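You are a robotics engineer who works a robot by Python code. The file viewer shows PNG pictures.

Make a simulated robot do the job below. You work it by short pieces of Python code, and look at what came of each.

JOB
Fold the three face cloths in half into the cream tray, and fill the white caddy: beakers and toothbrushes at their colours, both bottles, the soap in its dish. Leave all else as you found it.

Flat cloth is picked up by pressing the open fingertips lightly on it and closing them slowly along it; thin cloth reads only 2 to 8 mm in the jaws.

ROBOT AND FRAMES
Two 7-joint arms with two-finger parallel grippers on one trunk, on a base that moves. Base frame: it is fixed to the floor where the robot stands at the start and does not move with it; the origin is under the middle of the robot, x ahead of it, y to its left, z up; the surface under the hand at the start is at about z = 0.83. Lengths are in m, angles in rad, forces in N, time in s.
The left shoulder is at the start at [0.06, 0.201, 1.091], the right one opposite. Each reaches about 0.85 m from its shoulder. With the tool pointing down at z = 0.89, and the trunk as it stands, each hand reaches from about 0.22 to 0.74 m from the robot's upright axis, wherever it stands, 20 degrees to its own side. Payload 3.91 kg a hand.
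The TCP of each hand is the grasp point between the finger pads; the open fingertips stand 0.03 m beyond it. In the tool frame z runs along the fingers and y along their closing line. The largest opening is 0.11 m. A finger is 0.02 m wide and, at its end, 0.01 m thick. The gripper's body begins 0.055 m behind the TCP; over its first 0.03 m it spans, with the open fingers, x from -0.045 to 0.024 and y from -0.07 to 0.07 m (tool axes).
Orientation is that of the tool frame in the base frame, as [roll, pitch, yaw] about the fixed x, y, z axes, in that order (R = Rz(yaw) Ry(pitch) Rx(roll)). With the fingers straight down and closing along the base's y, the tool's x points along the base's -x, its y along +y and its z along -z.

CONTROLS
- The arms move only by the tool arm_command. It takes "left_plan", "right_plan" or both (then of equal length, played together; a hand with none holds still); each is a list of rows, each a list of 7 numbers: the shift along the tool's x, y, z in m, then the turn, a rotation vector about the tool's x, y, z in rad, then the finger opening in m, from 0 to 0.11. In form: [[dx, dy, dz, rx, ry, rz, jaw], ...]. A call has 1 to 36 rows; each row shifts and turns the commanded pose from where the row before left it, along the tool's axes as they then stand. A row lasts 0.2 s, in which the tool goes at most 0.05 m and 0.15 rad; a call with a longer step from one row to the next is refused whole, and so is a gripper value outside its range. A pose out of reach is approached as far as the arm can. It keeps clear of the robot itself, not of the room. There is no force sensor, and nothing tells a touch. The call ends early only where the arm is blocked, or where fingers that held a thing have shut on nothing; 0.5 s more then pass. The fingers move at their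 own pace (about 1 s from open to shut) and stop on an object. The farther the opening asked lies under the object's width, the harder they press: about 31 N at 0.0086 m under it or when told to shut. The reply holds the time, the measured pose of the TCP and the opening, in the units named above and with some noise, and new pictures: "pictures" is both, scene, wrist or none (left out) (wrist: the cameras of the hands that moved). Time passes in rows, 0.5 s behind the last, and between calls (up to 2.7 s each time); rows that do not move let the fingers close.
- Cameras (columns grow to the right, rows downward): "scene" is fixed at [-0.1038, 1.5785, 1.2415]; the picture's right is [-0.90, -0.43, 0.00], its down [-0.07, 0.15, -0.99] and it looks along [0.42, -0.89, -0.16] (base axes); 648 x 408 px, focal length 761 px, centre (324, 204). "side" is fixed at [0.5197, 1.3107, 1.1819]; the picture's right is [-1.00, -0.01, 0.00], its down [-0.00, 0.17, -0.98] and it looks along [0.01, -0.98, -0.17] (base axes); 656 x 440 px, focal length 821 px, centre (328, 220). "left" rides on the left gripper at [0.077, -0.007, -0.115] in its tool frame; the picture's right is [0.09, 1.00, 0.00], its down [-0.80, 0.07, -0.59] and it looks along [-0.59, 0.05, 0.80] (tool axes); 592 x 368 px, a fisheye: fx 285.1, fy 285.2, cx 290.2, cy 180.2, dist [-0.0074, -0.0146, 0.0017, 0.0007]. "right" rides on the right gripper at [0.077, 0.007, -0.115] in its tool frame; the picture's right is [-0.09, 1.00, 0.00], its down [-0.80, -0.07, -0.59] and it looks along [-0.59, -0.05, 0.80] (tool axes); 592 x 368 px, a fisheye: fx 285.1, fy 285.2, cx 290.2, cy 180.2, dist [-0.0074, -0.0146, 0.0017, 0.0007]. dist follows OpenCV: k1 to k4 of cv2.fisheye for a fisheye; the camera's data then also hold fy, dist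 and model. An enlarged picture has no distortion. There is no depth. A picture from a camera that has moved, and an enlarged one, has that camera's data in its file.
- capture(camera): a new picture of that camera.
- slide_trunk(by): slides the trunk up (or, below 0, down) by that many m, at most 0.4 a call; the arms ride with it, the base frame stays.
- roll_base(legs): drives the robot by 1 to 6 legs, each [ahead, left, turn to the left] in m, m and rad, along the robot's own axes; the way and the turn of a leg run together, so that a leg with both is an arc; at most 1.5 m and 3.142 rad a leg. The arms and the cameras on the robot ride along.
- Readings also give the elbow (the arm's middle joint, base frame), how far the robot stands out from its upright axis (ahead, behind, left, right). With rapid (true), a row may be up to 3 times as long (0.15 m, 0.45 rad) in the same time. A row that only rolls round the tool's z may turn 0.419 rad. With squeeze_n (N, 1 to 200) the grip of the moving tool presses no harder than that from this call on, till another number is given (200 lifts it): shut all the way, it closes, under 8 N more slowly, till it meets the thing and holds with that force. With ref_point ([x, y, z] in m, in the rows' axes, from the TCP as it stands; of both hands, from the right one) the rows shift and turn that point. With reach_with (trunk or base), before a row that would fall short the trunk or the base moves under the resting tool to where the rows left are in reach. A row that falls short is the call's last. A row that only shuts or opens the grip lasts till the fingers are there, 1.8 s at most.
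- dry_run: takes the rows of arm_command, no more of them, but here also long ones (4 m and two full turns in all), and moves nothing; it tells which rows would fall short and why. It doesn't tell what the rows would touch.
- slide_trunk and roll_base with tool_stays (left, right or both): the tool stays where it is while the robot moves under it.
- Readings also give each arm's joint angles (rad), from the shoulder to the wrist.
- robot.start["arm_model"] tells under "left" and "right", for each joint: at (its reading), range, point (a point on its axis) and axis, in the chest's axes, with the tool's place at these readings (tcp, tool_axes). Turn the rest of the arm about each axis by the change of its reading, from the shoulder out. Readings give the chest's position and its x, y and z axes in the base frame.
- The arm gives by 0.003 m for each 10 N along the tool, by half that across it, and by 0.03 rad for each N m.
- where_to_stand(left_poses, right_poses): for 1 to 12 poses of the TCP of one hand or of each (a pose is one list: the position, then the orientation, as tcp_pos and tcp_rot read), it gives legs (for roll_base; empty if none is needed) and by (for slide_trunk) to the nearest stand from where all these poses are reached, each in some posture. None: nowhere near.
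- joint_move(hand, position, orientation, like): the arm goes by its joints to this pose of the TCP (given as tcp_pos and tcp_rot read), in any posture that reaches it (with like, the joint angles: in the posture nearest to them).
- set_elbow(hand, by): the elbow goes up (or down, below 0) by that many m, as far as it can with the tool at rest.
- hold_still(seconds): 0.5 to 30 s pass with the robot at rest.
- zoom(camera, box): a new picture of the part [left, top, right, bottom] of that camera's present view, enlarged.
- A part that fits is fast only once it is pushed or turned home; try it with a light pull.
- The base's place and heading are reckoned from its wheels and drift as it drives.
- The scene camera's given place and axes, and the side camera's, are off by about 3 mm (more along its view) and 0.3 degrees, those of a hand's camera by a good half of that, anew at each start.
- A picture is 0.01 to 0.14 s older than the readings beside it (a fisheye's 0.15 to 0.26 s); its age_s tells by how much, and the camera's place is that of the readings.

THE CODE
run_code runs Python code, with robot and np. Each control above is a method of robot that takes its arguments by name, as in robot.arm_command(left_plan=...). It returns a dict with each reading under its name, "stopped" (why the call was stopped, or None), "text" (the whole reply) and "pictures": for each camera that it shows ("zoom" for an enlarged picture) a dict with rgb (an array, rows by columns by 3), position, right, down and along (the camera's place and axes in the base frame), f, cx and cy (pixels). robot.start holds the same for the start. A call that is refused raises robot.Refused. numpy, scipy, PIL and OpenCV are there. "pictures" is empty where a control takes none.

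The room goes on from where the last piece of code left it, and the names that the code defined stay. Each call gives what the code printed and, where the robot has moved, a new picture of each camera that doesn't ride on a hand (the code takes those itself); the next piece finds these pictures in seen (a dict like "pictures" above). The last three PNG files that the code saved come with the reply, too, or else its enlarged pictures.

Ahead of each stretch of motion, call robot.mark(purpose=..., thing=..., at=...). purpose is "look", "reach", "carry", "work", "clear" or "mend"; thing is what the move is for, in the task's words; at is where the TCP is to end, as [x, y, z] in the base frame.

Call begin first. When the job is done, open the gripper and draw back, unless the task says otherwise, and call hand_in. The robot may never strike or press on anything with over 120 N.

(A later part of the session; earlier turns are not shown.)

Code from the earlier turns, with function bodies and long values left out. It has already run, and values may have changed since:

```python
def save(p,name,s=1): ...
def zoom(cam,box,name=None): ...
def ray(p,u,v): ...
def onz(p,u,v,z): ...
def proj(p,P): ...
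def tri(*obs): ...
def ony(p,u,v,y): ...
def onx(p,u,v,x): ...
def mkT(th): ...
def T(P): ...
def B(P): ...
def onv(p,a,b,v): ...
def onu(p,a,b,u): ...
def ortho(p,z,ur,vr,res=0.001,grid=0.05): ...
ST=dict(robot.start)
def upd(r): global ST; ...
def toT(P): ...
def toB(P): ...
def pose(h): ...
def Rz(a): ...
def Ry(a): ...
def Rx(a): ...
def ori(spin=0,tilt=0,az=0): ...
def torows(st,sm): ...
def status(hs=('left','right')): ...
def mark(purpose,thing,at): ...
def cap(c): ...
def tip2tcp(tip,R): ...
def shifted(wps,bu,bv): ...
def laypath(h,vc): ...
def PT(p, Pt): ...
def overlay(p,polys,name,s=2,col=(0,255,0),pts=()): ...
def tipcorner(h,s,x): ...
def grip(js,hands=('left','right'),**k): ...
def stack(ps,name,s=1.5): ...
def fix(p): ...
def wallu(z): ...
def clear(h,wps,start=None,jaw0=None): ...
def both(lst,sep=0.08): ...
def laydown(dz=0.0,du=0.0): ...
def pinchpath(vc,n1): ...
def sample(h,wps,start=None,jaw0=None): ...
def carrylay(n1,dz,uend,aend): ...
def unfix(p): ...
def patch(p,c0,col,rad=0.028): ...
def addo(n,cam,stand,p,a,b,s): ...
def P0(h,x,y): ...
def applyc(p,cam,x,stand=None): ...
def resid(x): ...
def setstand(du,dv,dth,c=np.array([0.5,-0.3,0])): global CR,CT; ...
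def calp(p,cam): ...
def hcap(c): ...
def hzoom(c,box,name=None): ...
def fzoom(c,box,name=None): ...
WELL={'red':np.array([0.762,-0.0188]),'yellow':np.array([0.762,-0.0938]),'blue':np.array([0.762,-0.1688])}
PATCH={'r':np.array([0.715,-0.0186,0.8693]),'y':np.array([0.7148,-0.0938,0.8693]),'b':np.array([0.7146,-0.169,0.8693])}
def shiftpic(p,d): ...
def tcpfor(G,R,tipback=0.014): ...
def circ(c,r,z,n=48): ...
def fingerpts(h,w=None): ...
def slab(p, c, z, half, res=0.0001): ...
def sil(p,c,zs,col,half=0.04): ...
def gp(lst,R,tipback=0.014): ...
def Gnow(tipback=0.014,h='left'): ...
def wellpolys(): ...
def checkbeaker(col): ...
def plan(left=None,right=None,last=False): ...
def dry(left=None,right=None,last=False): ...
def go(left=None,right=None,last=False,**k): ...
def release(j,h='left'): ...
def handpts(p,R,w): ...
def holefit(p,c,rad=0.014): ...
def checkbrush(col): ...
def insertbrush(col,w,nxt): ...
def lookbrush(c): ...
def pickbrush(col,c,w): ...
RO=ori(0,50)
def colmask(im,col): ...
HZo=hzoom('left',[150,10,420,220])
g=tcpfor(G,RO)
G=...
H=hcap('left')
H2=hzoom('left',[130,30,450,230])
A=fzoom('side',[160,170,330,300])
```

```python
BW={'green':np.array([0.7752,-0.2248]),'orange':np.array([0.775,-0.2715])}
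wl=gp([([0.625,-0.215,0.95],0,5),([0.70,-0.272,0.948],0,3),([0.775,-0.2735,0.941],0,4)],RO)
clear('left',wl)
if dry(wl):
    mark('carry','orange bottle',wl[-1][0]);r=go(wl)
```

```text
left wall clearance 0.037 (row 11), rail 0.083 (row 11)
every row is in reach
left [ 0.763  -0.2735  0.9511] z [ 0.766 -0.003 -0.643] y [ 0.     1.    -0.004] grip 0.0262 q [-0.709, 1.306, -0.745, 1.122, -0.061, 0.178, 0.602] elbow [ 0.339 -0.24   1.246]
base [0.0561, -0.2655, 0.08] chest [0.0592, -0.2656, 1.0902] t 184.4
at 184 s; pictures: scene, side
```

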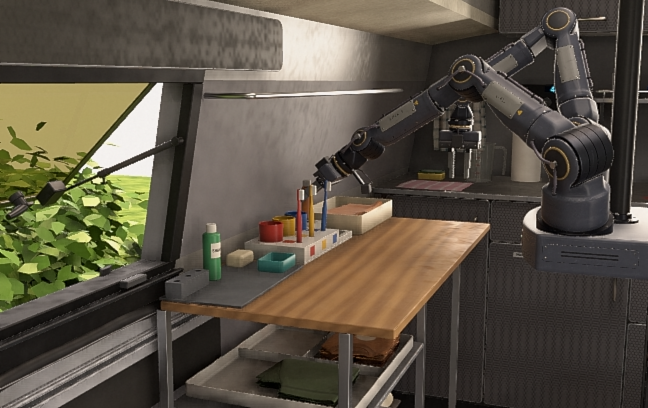

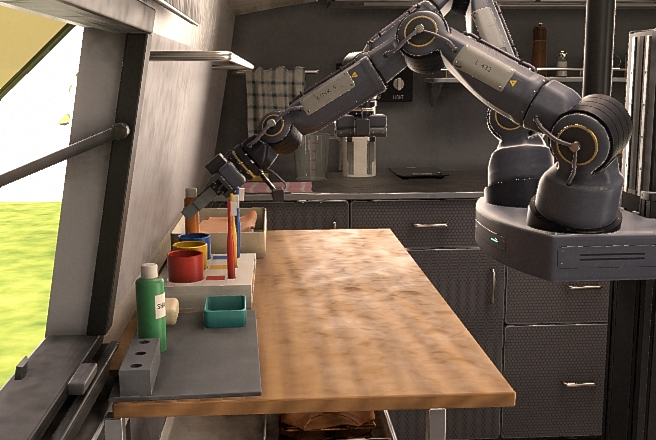

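```python
def checkbottle(col,drop,rad,tb=0.014):
    G=Gnow(tb);print('G',G);zb=G[2]-drop
    HZ=hzoom('left',[230,0,360,130]);A=fzoom('side',[150,185,260,275])
    print('hand');a=sil(HZ,G,[zb+.006,zb+.015,zb+.03],col,0.025)
    pol=[circ(BW['green'],0.0195,0.869),circ(BW['orange'],0.015,0.869),circ(G,rad,zb+0.001)]
    overlay(HZ,pol,'z1.png',1.8);overlay(A,pol+[circ(G,rad,zb+d_) for d_ in(0.03,0.055,0.08)],'z2.png',2)
    A2=fzoom('scene',[250,175,358,255]);overlay(A2,pol+[circ(G,rad,zb+d_) for d_ in(0.03,0.055,0.08)],'z3.png',2)
    return HZ,A
HZ,A=checkbottle('orange',0.064,0.0133)
```

```text
G [ 0.7752 -0.2735  0.9408]
hand
  z 0.883 centre [ 0.7753 -0.2743] off -0.0008 width 0.0266
  z 0.892 centre [ 0.7753 -0.2745] off -0.0010 width 0.0270
  z 0.907 centre [ 0.7753 -0.2742] off -0.0007 width 0.0267
at 184 s; pictures: z1.png, z2.png, z3.png
```

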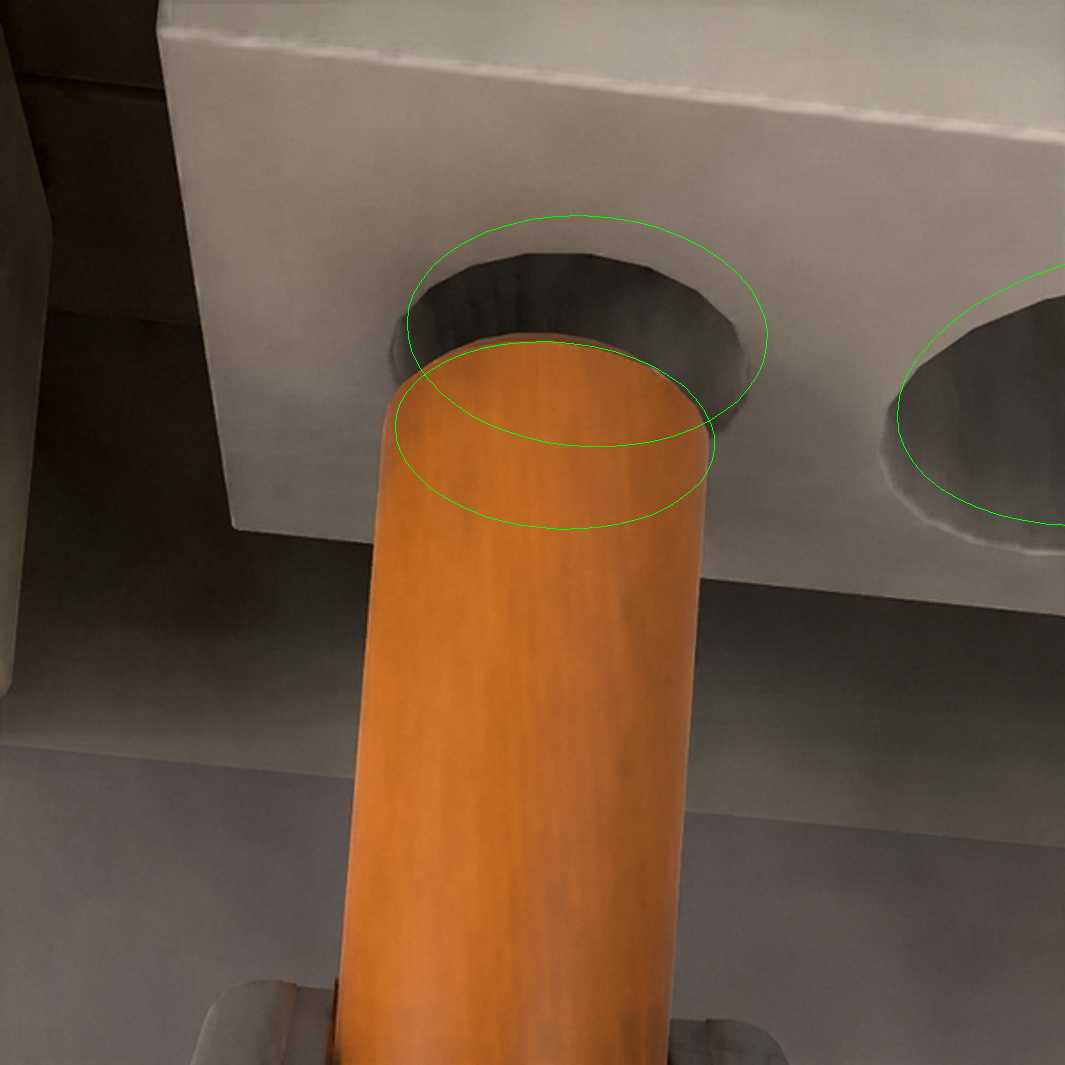

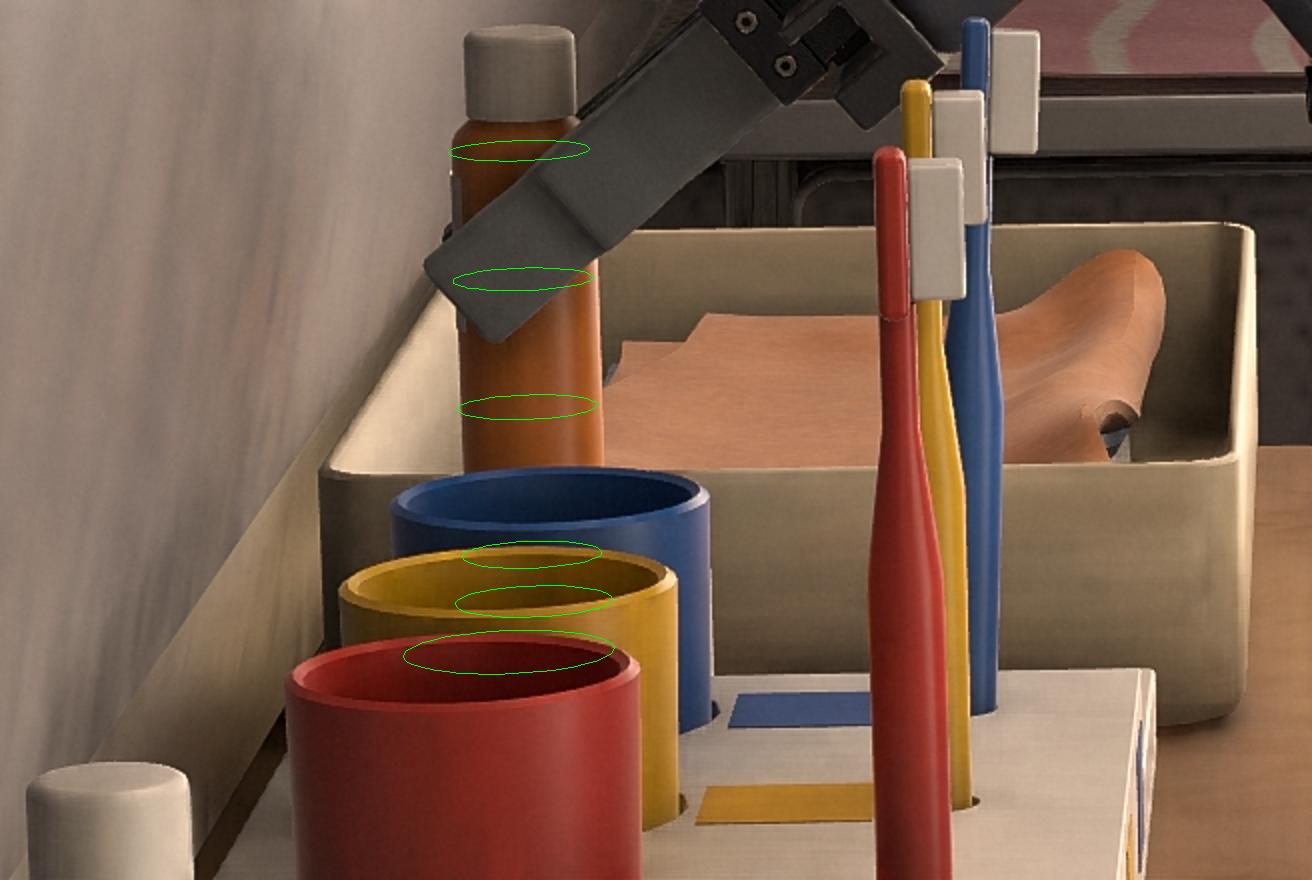

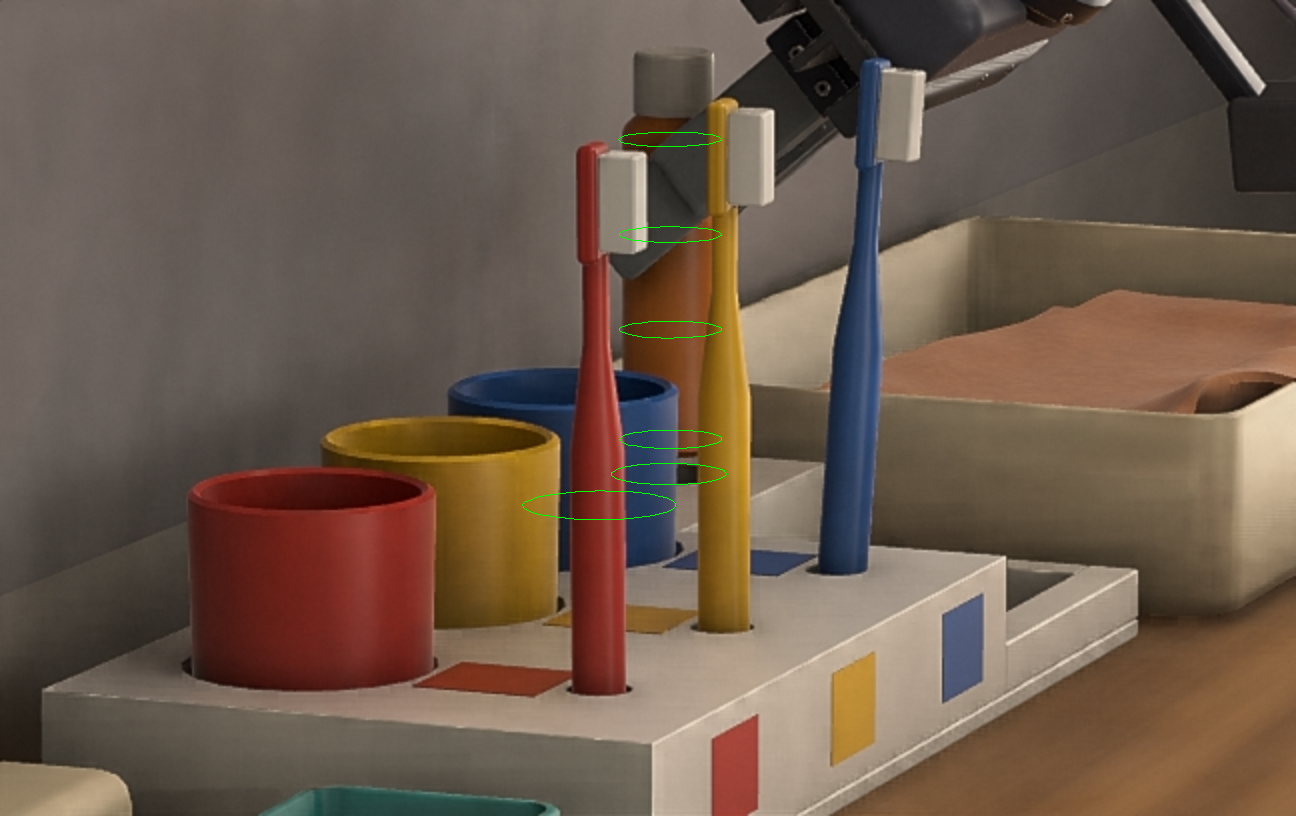

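```python
w=[0.7758,-0.2722]
wl=gp([([w[0],w[1],0.937],0,2),([w[0],w[1],0.913],0,3),([w[0],w[1],0.9002],0,3)],RO)
mark('carry','orange bottle',wl[-1][0]);r=go(wl)
print(Gnow())
HZ=hzoom('left',[200,0,400,200],'z1.png');A=fzoom('side',[150,185,260,275],'z2.png')
```

```text
left [ 0.7632 -0.2717  0.9107] z [ 0.763  0.004 -0.646] y [-0.001  1.     0.006] grip 0.0262 q [-0.691, 1.389, -0.764, 1.108, -0.045, 0.124, 0.63] elbow [ 0.347 -0.25   1.22 ]
base [0.0561, -0.2655, 0.08] chest [0.0593, -0.2656, 1.0902] t 186.8
[ 0.7754 -0.2716  0.9004]
at 187 s; pictures: scene, side, z1.png, z2.png
```

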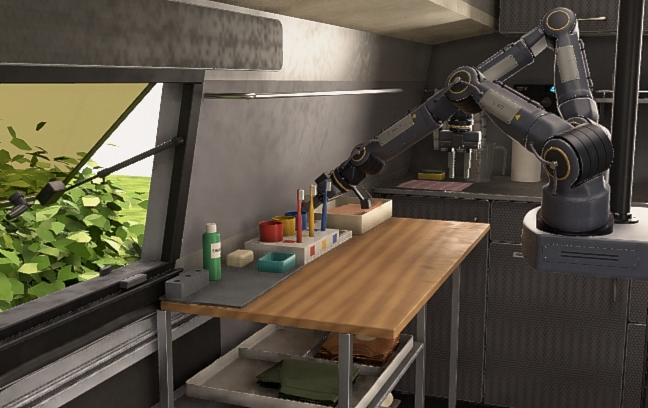

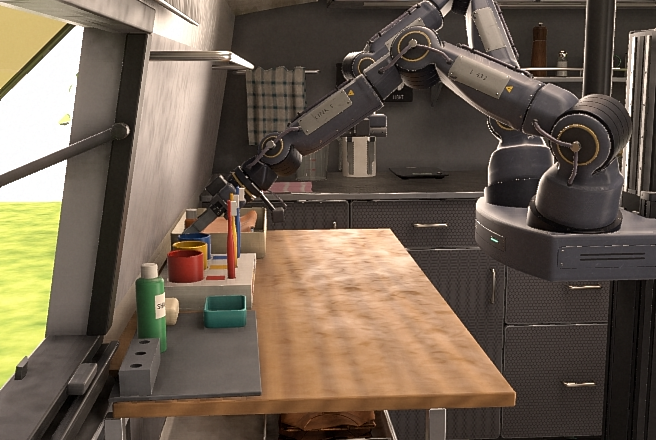

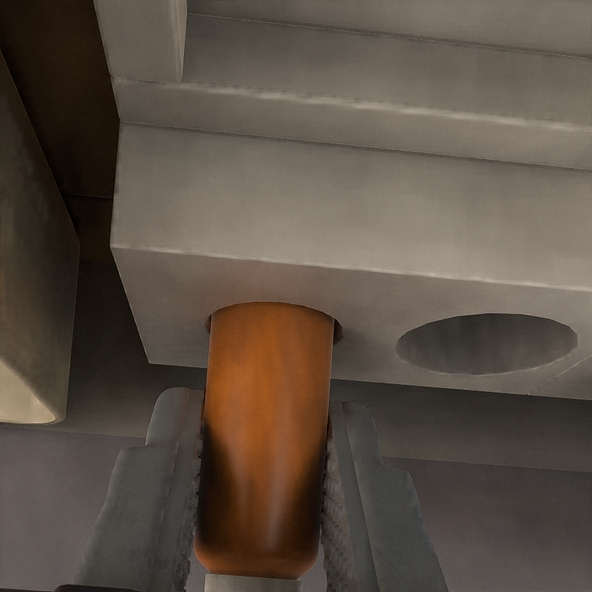

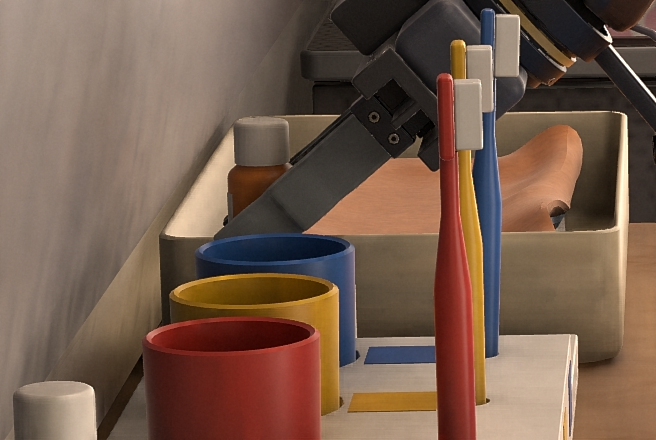

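```python
g0=pose('left')[0]
mark('clear','orange bottle',g0-0.06*RO[:,2])
release(0.04)
RG=ori(0,60,5);TB=0.010
G=np.array([0.780,0.229,0.948]);g=tcpfor(G,RG,TB)
wl=[(g0-0.035*RO[:,2]+[0,0,.001],RO,0.04,2),([0.68,-0.271,0.955],RO,0.04,2),([0.615,-0.225,0.965],ori(0,52,0),0.04,3),([0.61,0.0,0.975],ori(0,56,2),0.038,6),([0.655,0.17,0.98],RG,0.036,5),(g-0.04*RG[:,2],RG,0.036,3)]
clear('left',wl)
if dry(wl):
    mark('reach','green bottle',wl[-1][0]);r=go(wl)
```

```text
left [ 0.7632 -0.2711  0.9108] z [ 0.765 -0.    -0.644] y [-0.001  1.    -0.001] grip 0.0402 q [-0.688, 1.386, -0.761, 1.114, -0.045, 0.117, 0.628] elbow [ 0.348 -0.248  1.221]
base [0.0561, -0.2655, 0.08] chest [0.0593, -0.2656, 1.0902] t 187.9
left wall clearance 0.052 (row 0), rail 0.112 (row 1)
every row is in reach
left [0.7284 0.2239 0.9805] z [ 0.862  0.081 -0.5  ] y [-0.089  0.996  0.008] grip 0.0371 q [0.115, 0.969, -0.798, 1.196, -1.225, -0.586, 1.253] elbow [0.366 0.024 1.259]
base [0.0561, -0.2655, 0.08] chest [0.0591, -0.2643, 1.0902] t 193.2
at 193 s; pictures: scene, side
```

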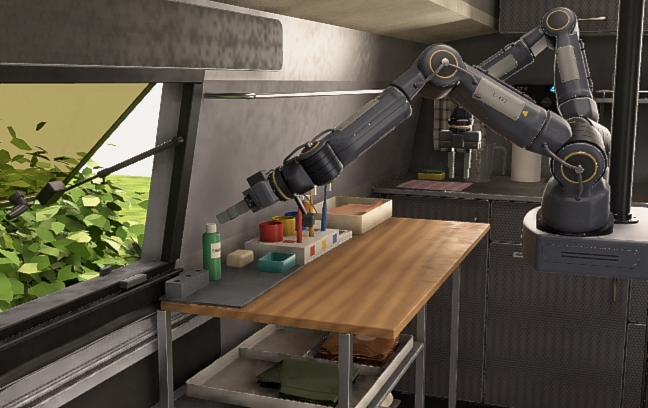

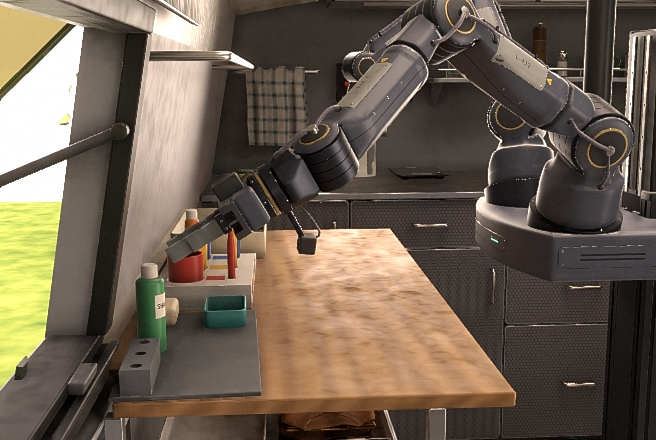

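```python
HZ=hzoom('left',[190,20,400,220])
sil(HZ,[0.780,0.229],[0.85,0.87,0.922],'green',0.03)
pol=fingerpts('left')+[circ([0.78,0.229],0.0105,z) for z in(0.9343,0.95)]
overlay(HZ,pol,'z1.png',1.6)
A=fzoom('side',[125,230,235,304]);overlay(A,fingerpts('left')+[circ([0.78,0.233],0.0105,z) for z in(0.9343,0.95)],'z2.png',2)
A=fzoom('side',[140,180,300,290],'z3.png')
```

```text
z 0.85 none
  z 0.870 centre [0.7796 0.2318] off 0.0028 width 0.0333
  z 0.922 centre [0.7798 0.2302] off 0.0012 width 0.0357
at 193 s; pictures: z1.png, z2.png, z3.png
```

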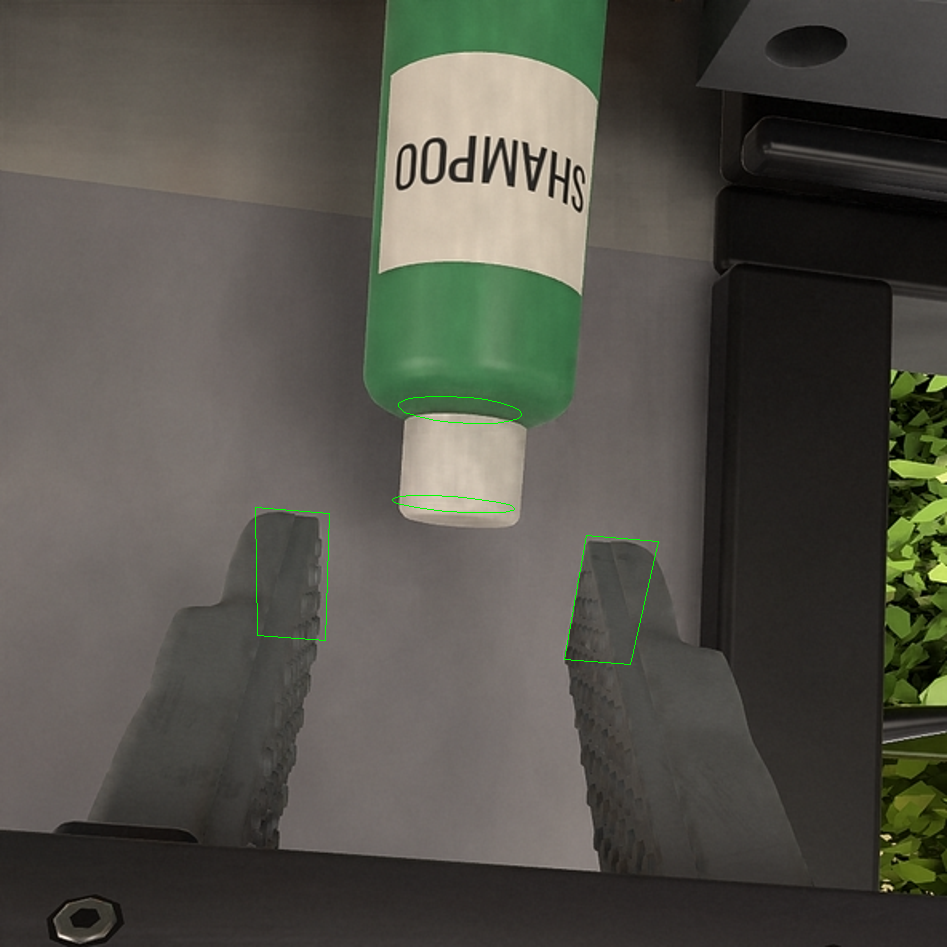

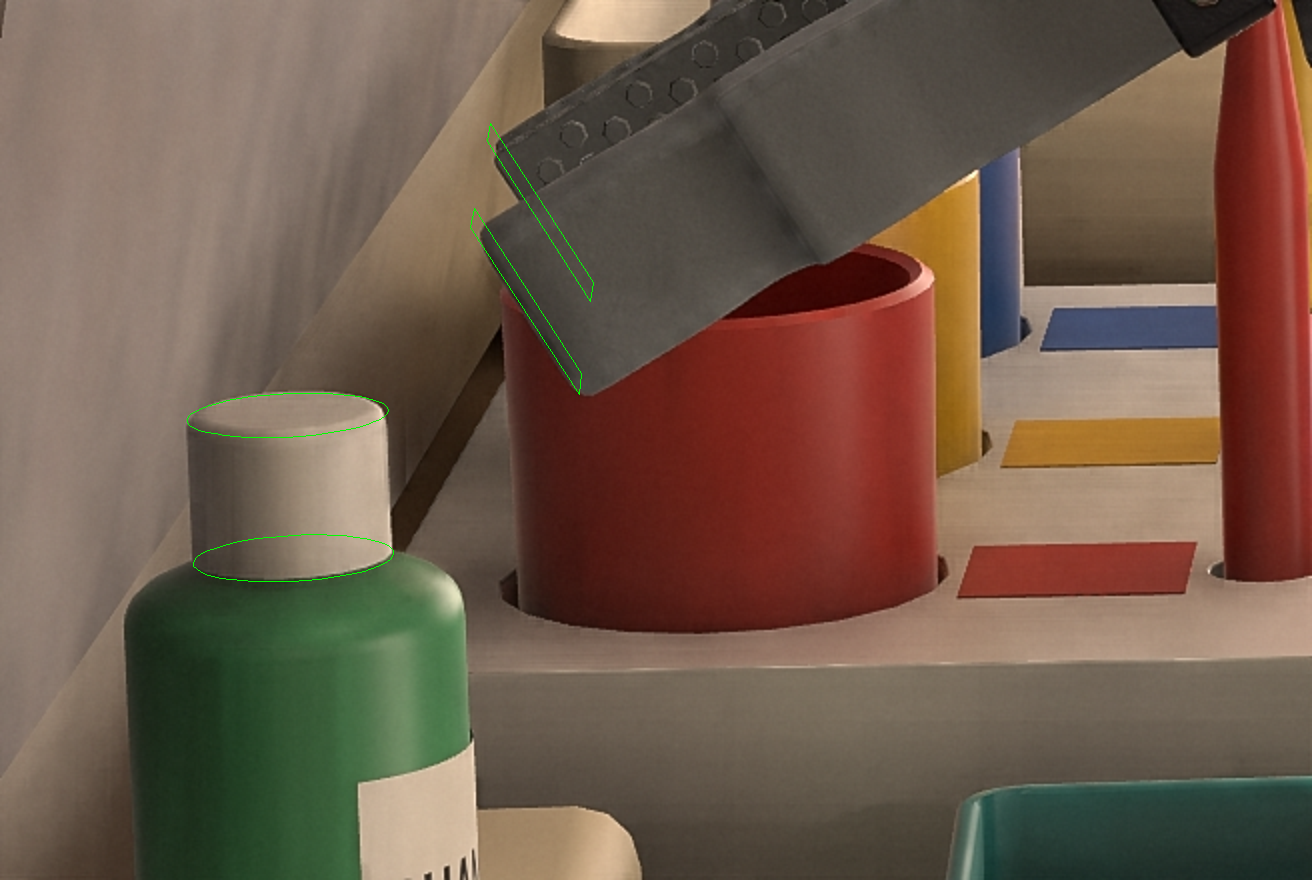

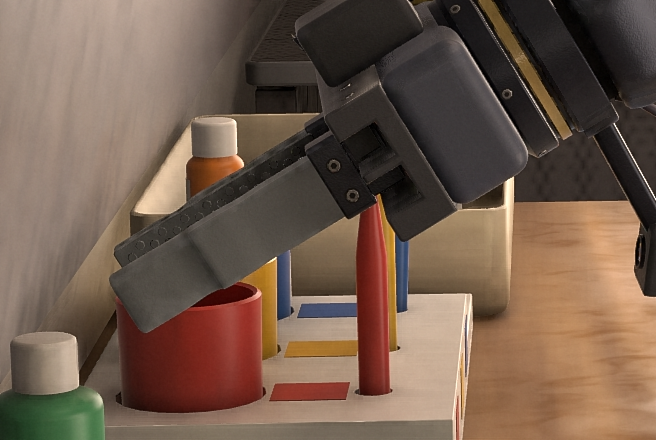

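```python
G=np.array([0.7808,0.2306,0.9488]);g=tcpfor(G,RG,TB)
mark('reach','green bottle',g)
r=go([(g-0.022*RG[:,2],RG,0.036,2),(g,RG,0.036,3)])
r=grip([0.0],('left',),squeeze_n=20)
A=fzoom('side',[125,230,235,304],'z2.png');HZ=hzoom('left',[190,20,400,220],'z1.png')
```

```text
left [0.7641 0.2287 0.9582] z [ 0.862  0.078 -0.5  ] y [-0.09   0.996 -0.001] grip 0.0371 q [0.178, 1.089, -0.778, 0.993, -1.29, -0.555, 1.393] elbow [0.385 0.032 1.219]
base [0.0561, -0.2655, 0.08] chest [0.0593, -0.2642, 1.0902] t 194.6
left [0.7636 0.229  0.9585] z [ 0.861  0.077 -0.503] y [-0.09   0.996 -0.002] grip 0.02 q [0.176, 1.089, -0.78, 0.993, -1.299, -0.557, 1.405] elbow [0.385 0.032 1.22 ]
base [0.0561, -0.2655, 0.08] chest [0.0592, -0.2642, 1.0902] t 195.9
at 196 s; pictures: scene, side, z2.png, z1.png
```

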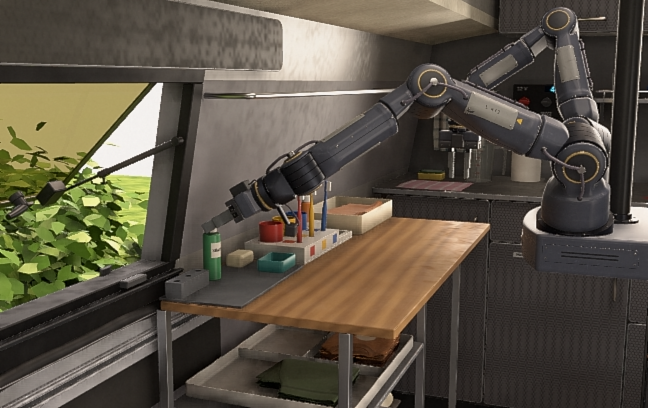

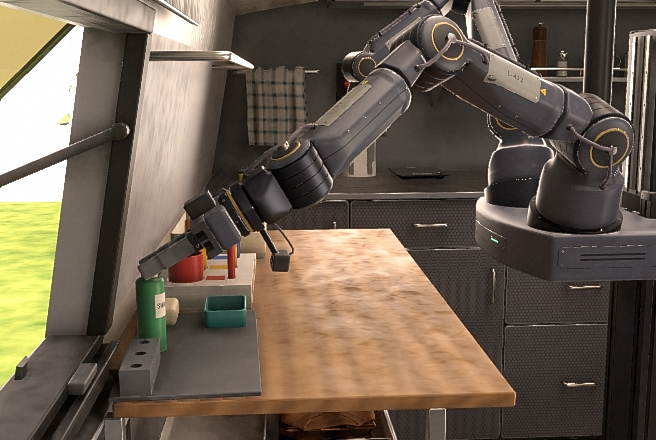

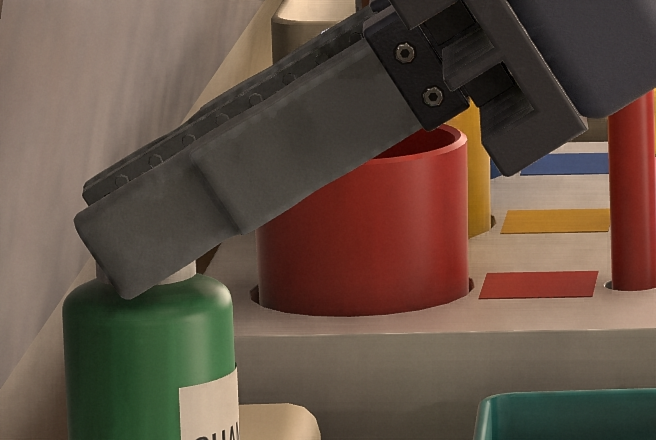

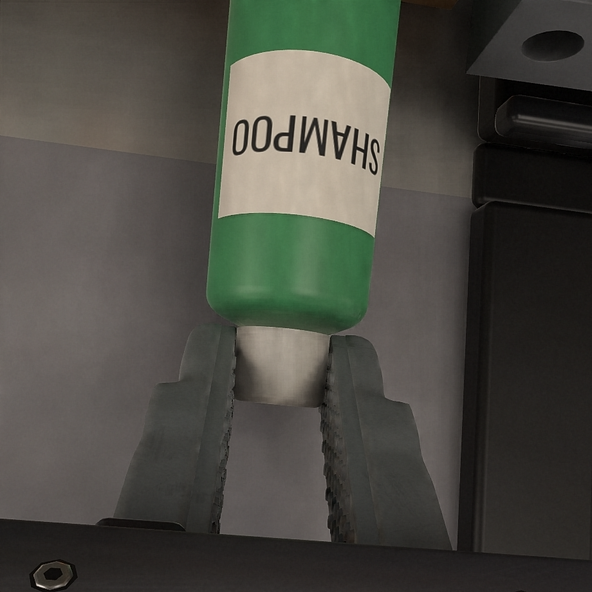

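```python
G=Gnow(TB);RG2=ori(0,60,33)
def gq(lst,tb): return [(tcpfor(p,R,tb),R,j,n) for p,R,j,n in lst]
wl=gq([(G+[-0.004,0,0.02],RG,0,2),([0.71,0.215,0.988],RG,0,3),([0.615,0.10,0.992],ori(0,60,8),0,5),([0.605,-0.17,0.993],ori(0,60,25),0,8),([0.665,-0.262,0.994],RG2,0,4),([0.73,-0.247,0.993],RG2,0,2),([0.7752,-0.2258,0.989],RG2,0,4)],TB)
clear('left',wl)
BRUSH=[np.array([[0.6895+du*t,v+dv*t,0.869+0.127*t] for t in np.linspace(0,1,14)]) for v,du,dv in[(-0.0188,0,0),(-0.0938,0,0),(-0.1688,-0.006,-0.009)]]
BRUSH=np.vstack(BRUSH+[b[-4:]+[-0.012,0,0] for b in BRUSH])
def boxdist(P,p,R,lo,hi):
    q=(P-p)@R;d=np.maximum(np.maximum(np.array(lo)-q,q-np.array(hi)),0);return np.linalg.norm(d,axis=1).min()
def brushclear(wps,start=None,P=None,rad=0.0065):
    P=BRUSH if P is None else P
    st,sm=sample('left',wps,start);out=[]
    for p,R,j in sm:
        w_=max(j,ST['left_grip_width'] if j==0 else 0)/2
        d=min(boxdist(P,p,R,[-.026,-.06,-.11],[.026,.06,-.055]),boxdist(P,p,R,[-.046,-.03,-.115],[0,.03,-.068]),boxdist(P,p,R,[-.011,-w_-.018,-.055],[.011,w_+.018,.03]),boxdist(P,p,R,[.06,-.03,-.15],[.11,.03,-.10]),boxdist(P,p,R,[-.05,-.05,-.26],[.05,.05,-.11]))
        out.append(d-rad)
    print('brush clearance %.3f at row %d; last %.3f'%(min(out),int(np.argmin(out)),out[-1]))
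brushclear(wl+gq([([0.7752,-0.2258,0.948],RG2,0,4)],TB))
if dry(wl):
    mark('carry','green bottle',wl[-1][0]);r=go(wl)
```

```text
left wall clearance 0.028 (row 27), rail 0.064 (row 27)
brush clearance 0.025 at row 31; last 0.025
every row is in reach
left [ 0.7583 -0.2351  0.9997] z [ 0.732  0.464 -0.498] y [-0.538  0.843 -0.005] grip 0.0198 q [-0.915, 1.703, -1.538, 0.967, 0.483, 0.648, 1.012] elbow [ 0.296 -0.336  1.14 ]
base [0.0561, -0.2655, 0.08] chest [0.0593, -0.2659, 1.0904] t 202.5
at 202 s; pictures: scene, side
```

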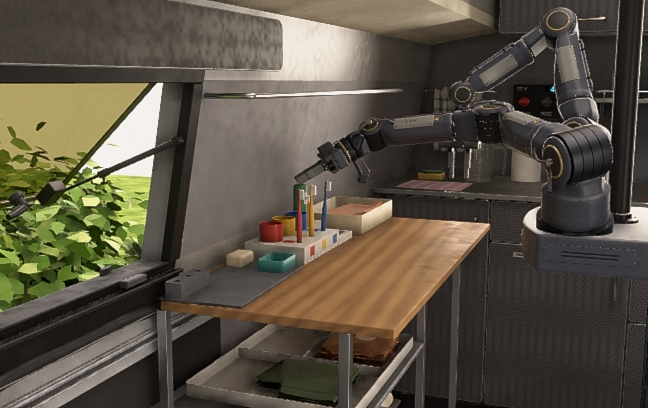

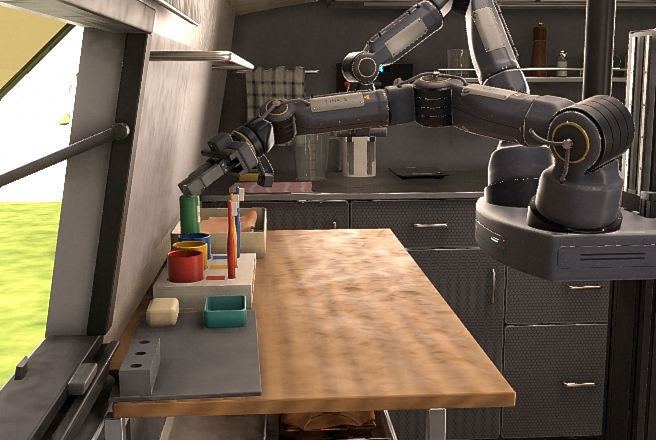

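```python
HZ,A=checkbottle('green',0.1125,0.0179,TB)
```

```text
G [ 0.7729 -0.2259  0.9897]
hand
  z 0.8832317948201943 none
  z 0.8922317948201943 none
  z 0.907 centre [ 0.7729 -0.2259] off -0.0000 width 0.0356
at 202 s; pictures: z1.png, z2.png, z3.png
```

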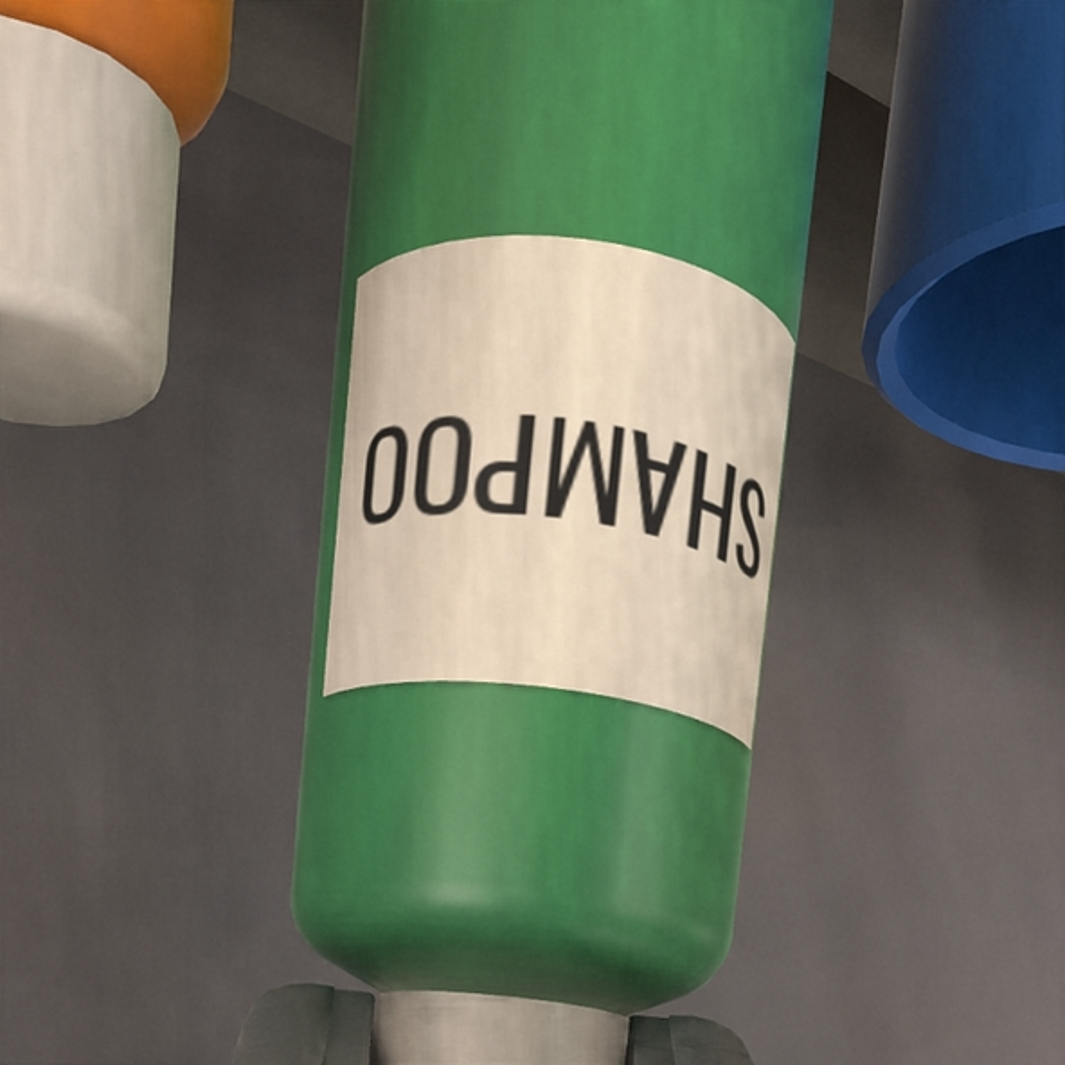

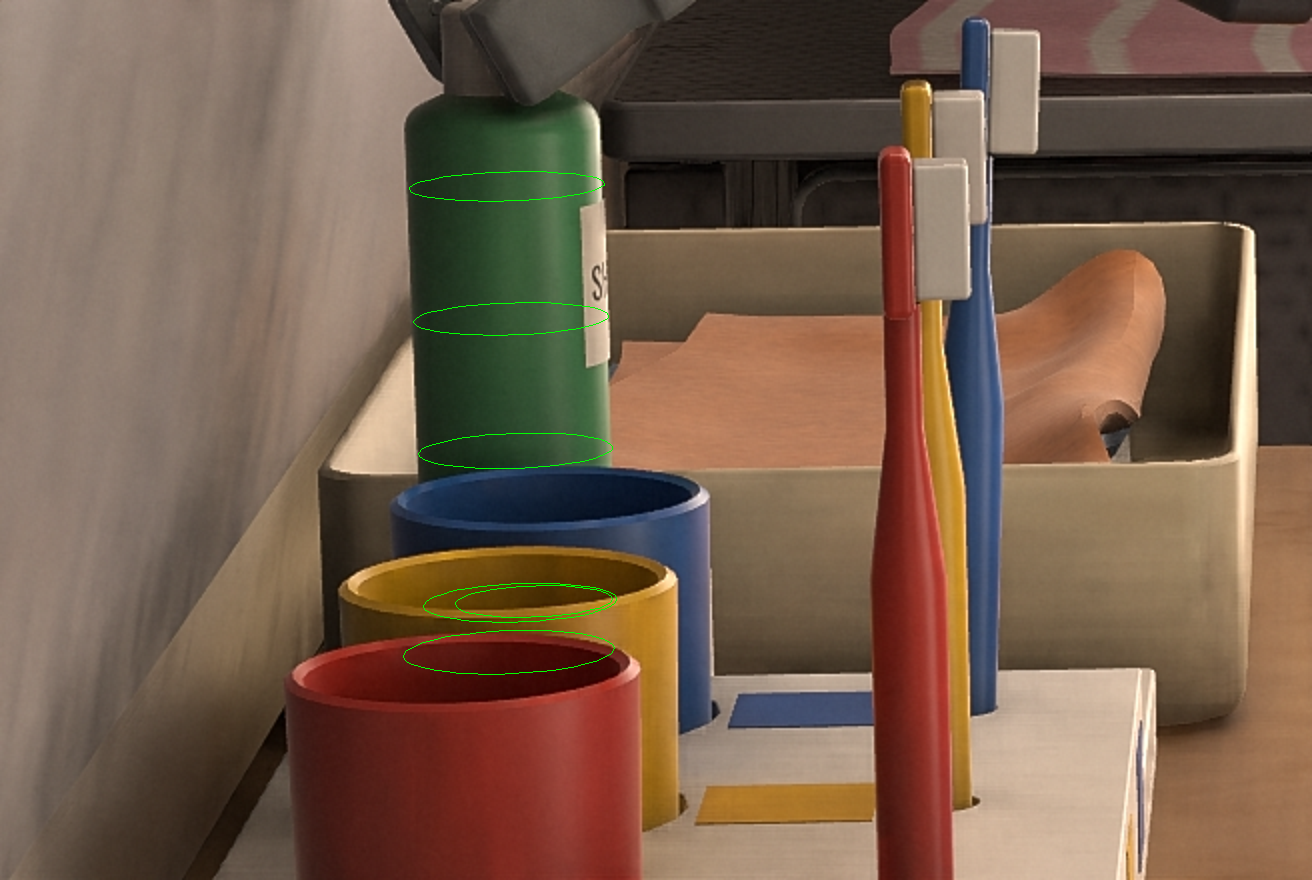

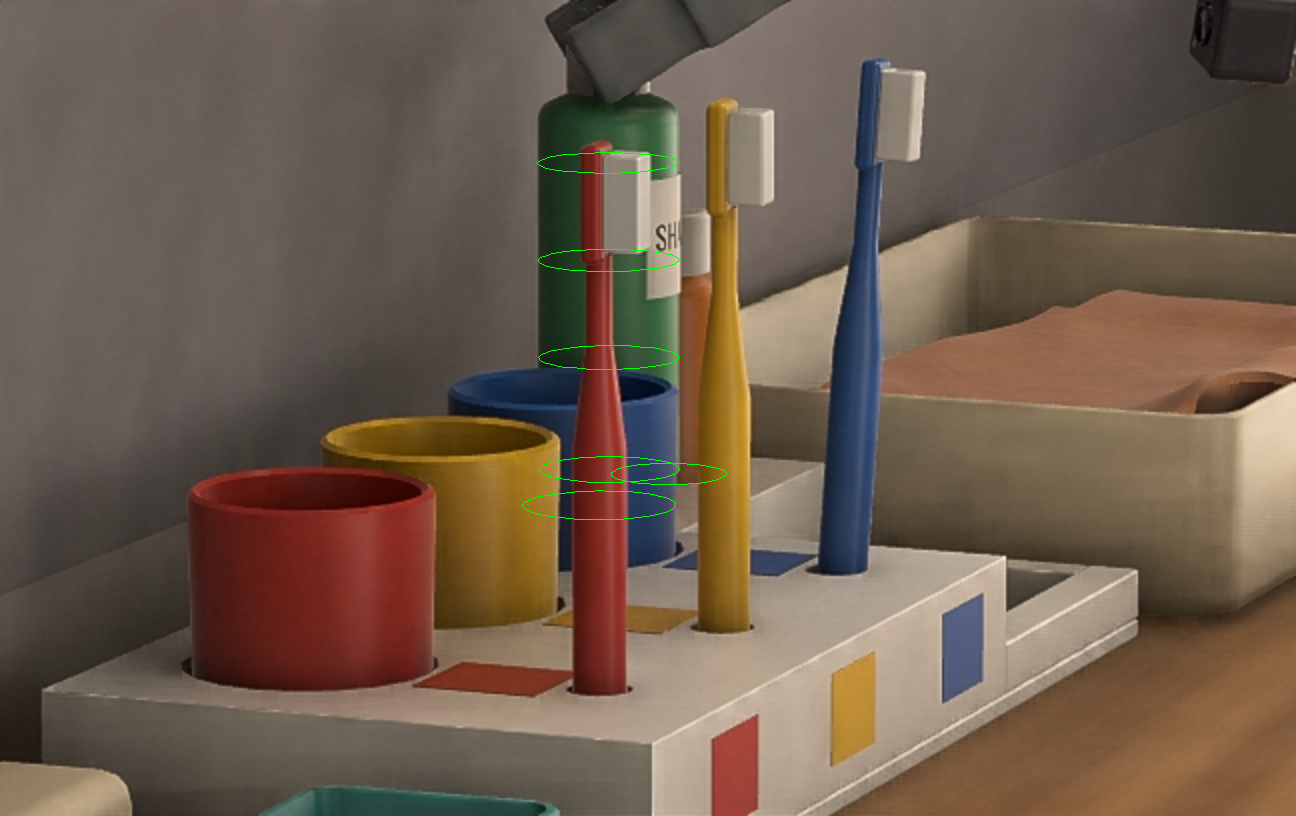

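```python
H=hzoom('left',[150,0,450,110])
top=[[0.8065,-0.3025,0.869],[0.8065,0.029,0.869],[0.657,0.029,0.869],[0.6555,-0.195,0.869],[0.743,-0.195,0.869],[0.743,-0.3025,0.869]]
def dens(pl,n=40): 
    pl=np.array(pl);return np.vstack([np.linspace(pl[i],pl[(i+1)%len(pl)],n) for i in range(len(pl))])
H=hcap('left')
pol=[dens(top),circ(BW['green'],0.0195,0.869),circ(BW['orange'],0.015,0.869),circ(WELL['blue'],0.028,0.91),circ(BW['orange'],0.0105,0.94)]
overlay(H,pol,'z1.png',2.4)
G=Gnow(TB)
A=fzoom('side',[150,185,260,275]);print('side');sil(A,G,[0.91,0.925,0.955,0.963],'green',0.025)
A=fzoom('scene',[250,175,358,255]);overlay(A,[circ(G,0.0179,z) for z in(0.91,0.963)],'z2.png',3)
```

```text
side
  z 0.910 centre [ 0.7731 -0.2258] off 0.0001 width 0.0327
  z 0.925 centre [ 0.7747 -0.2257] off 0.0018 width 0.0300
  z 0.955 centre [ 0.7738 -0.2258] off 0.0009 width 0.0320
  z 0.963 centre [ 0.7738 -0.2258] off 0.0009 width 0.0319
at 202 s; pictures: z1.png, z2.png
```

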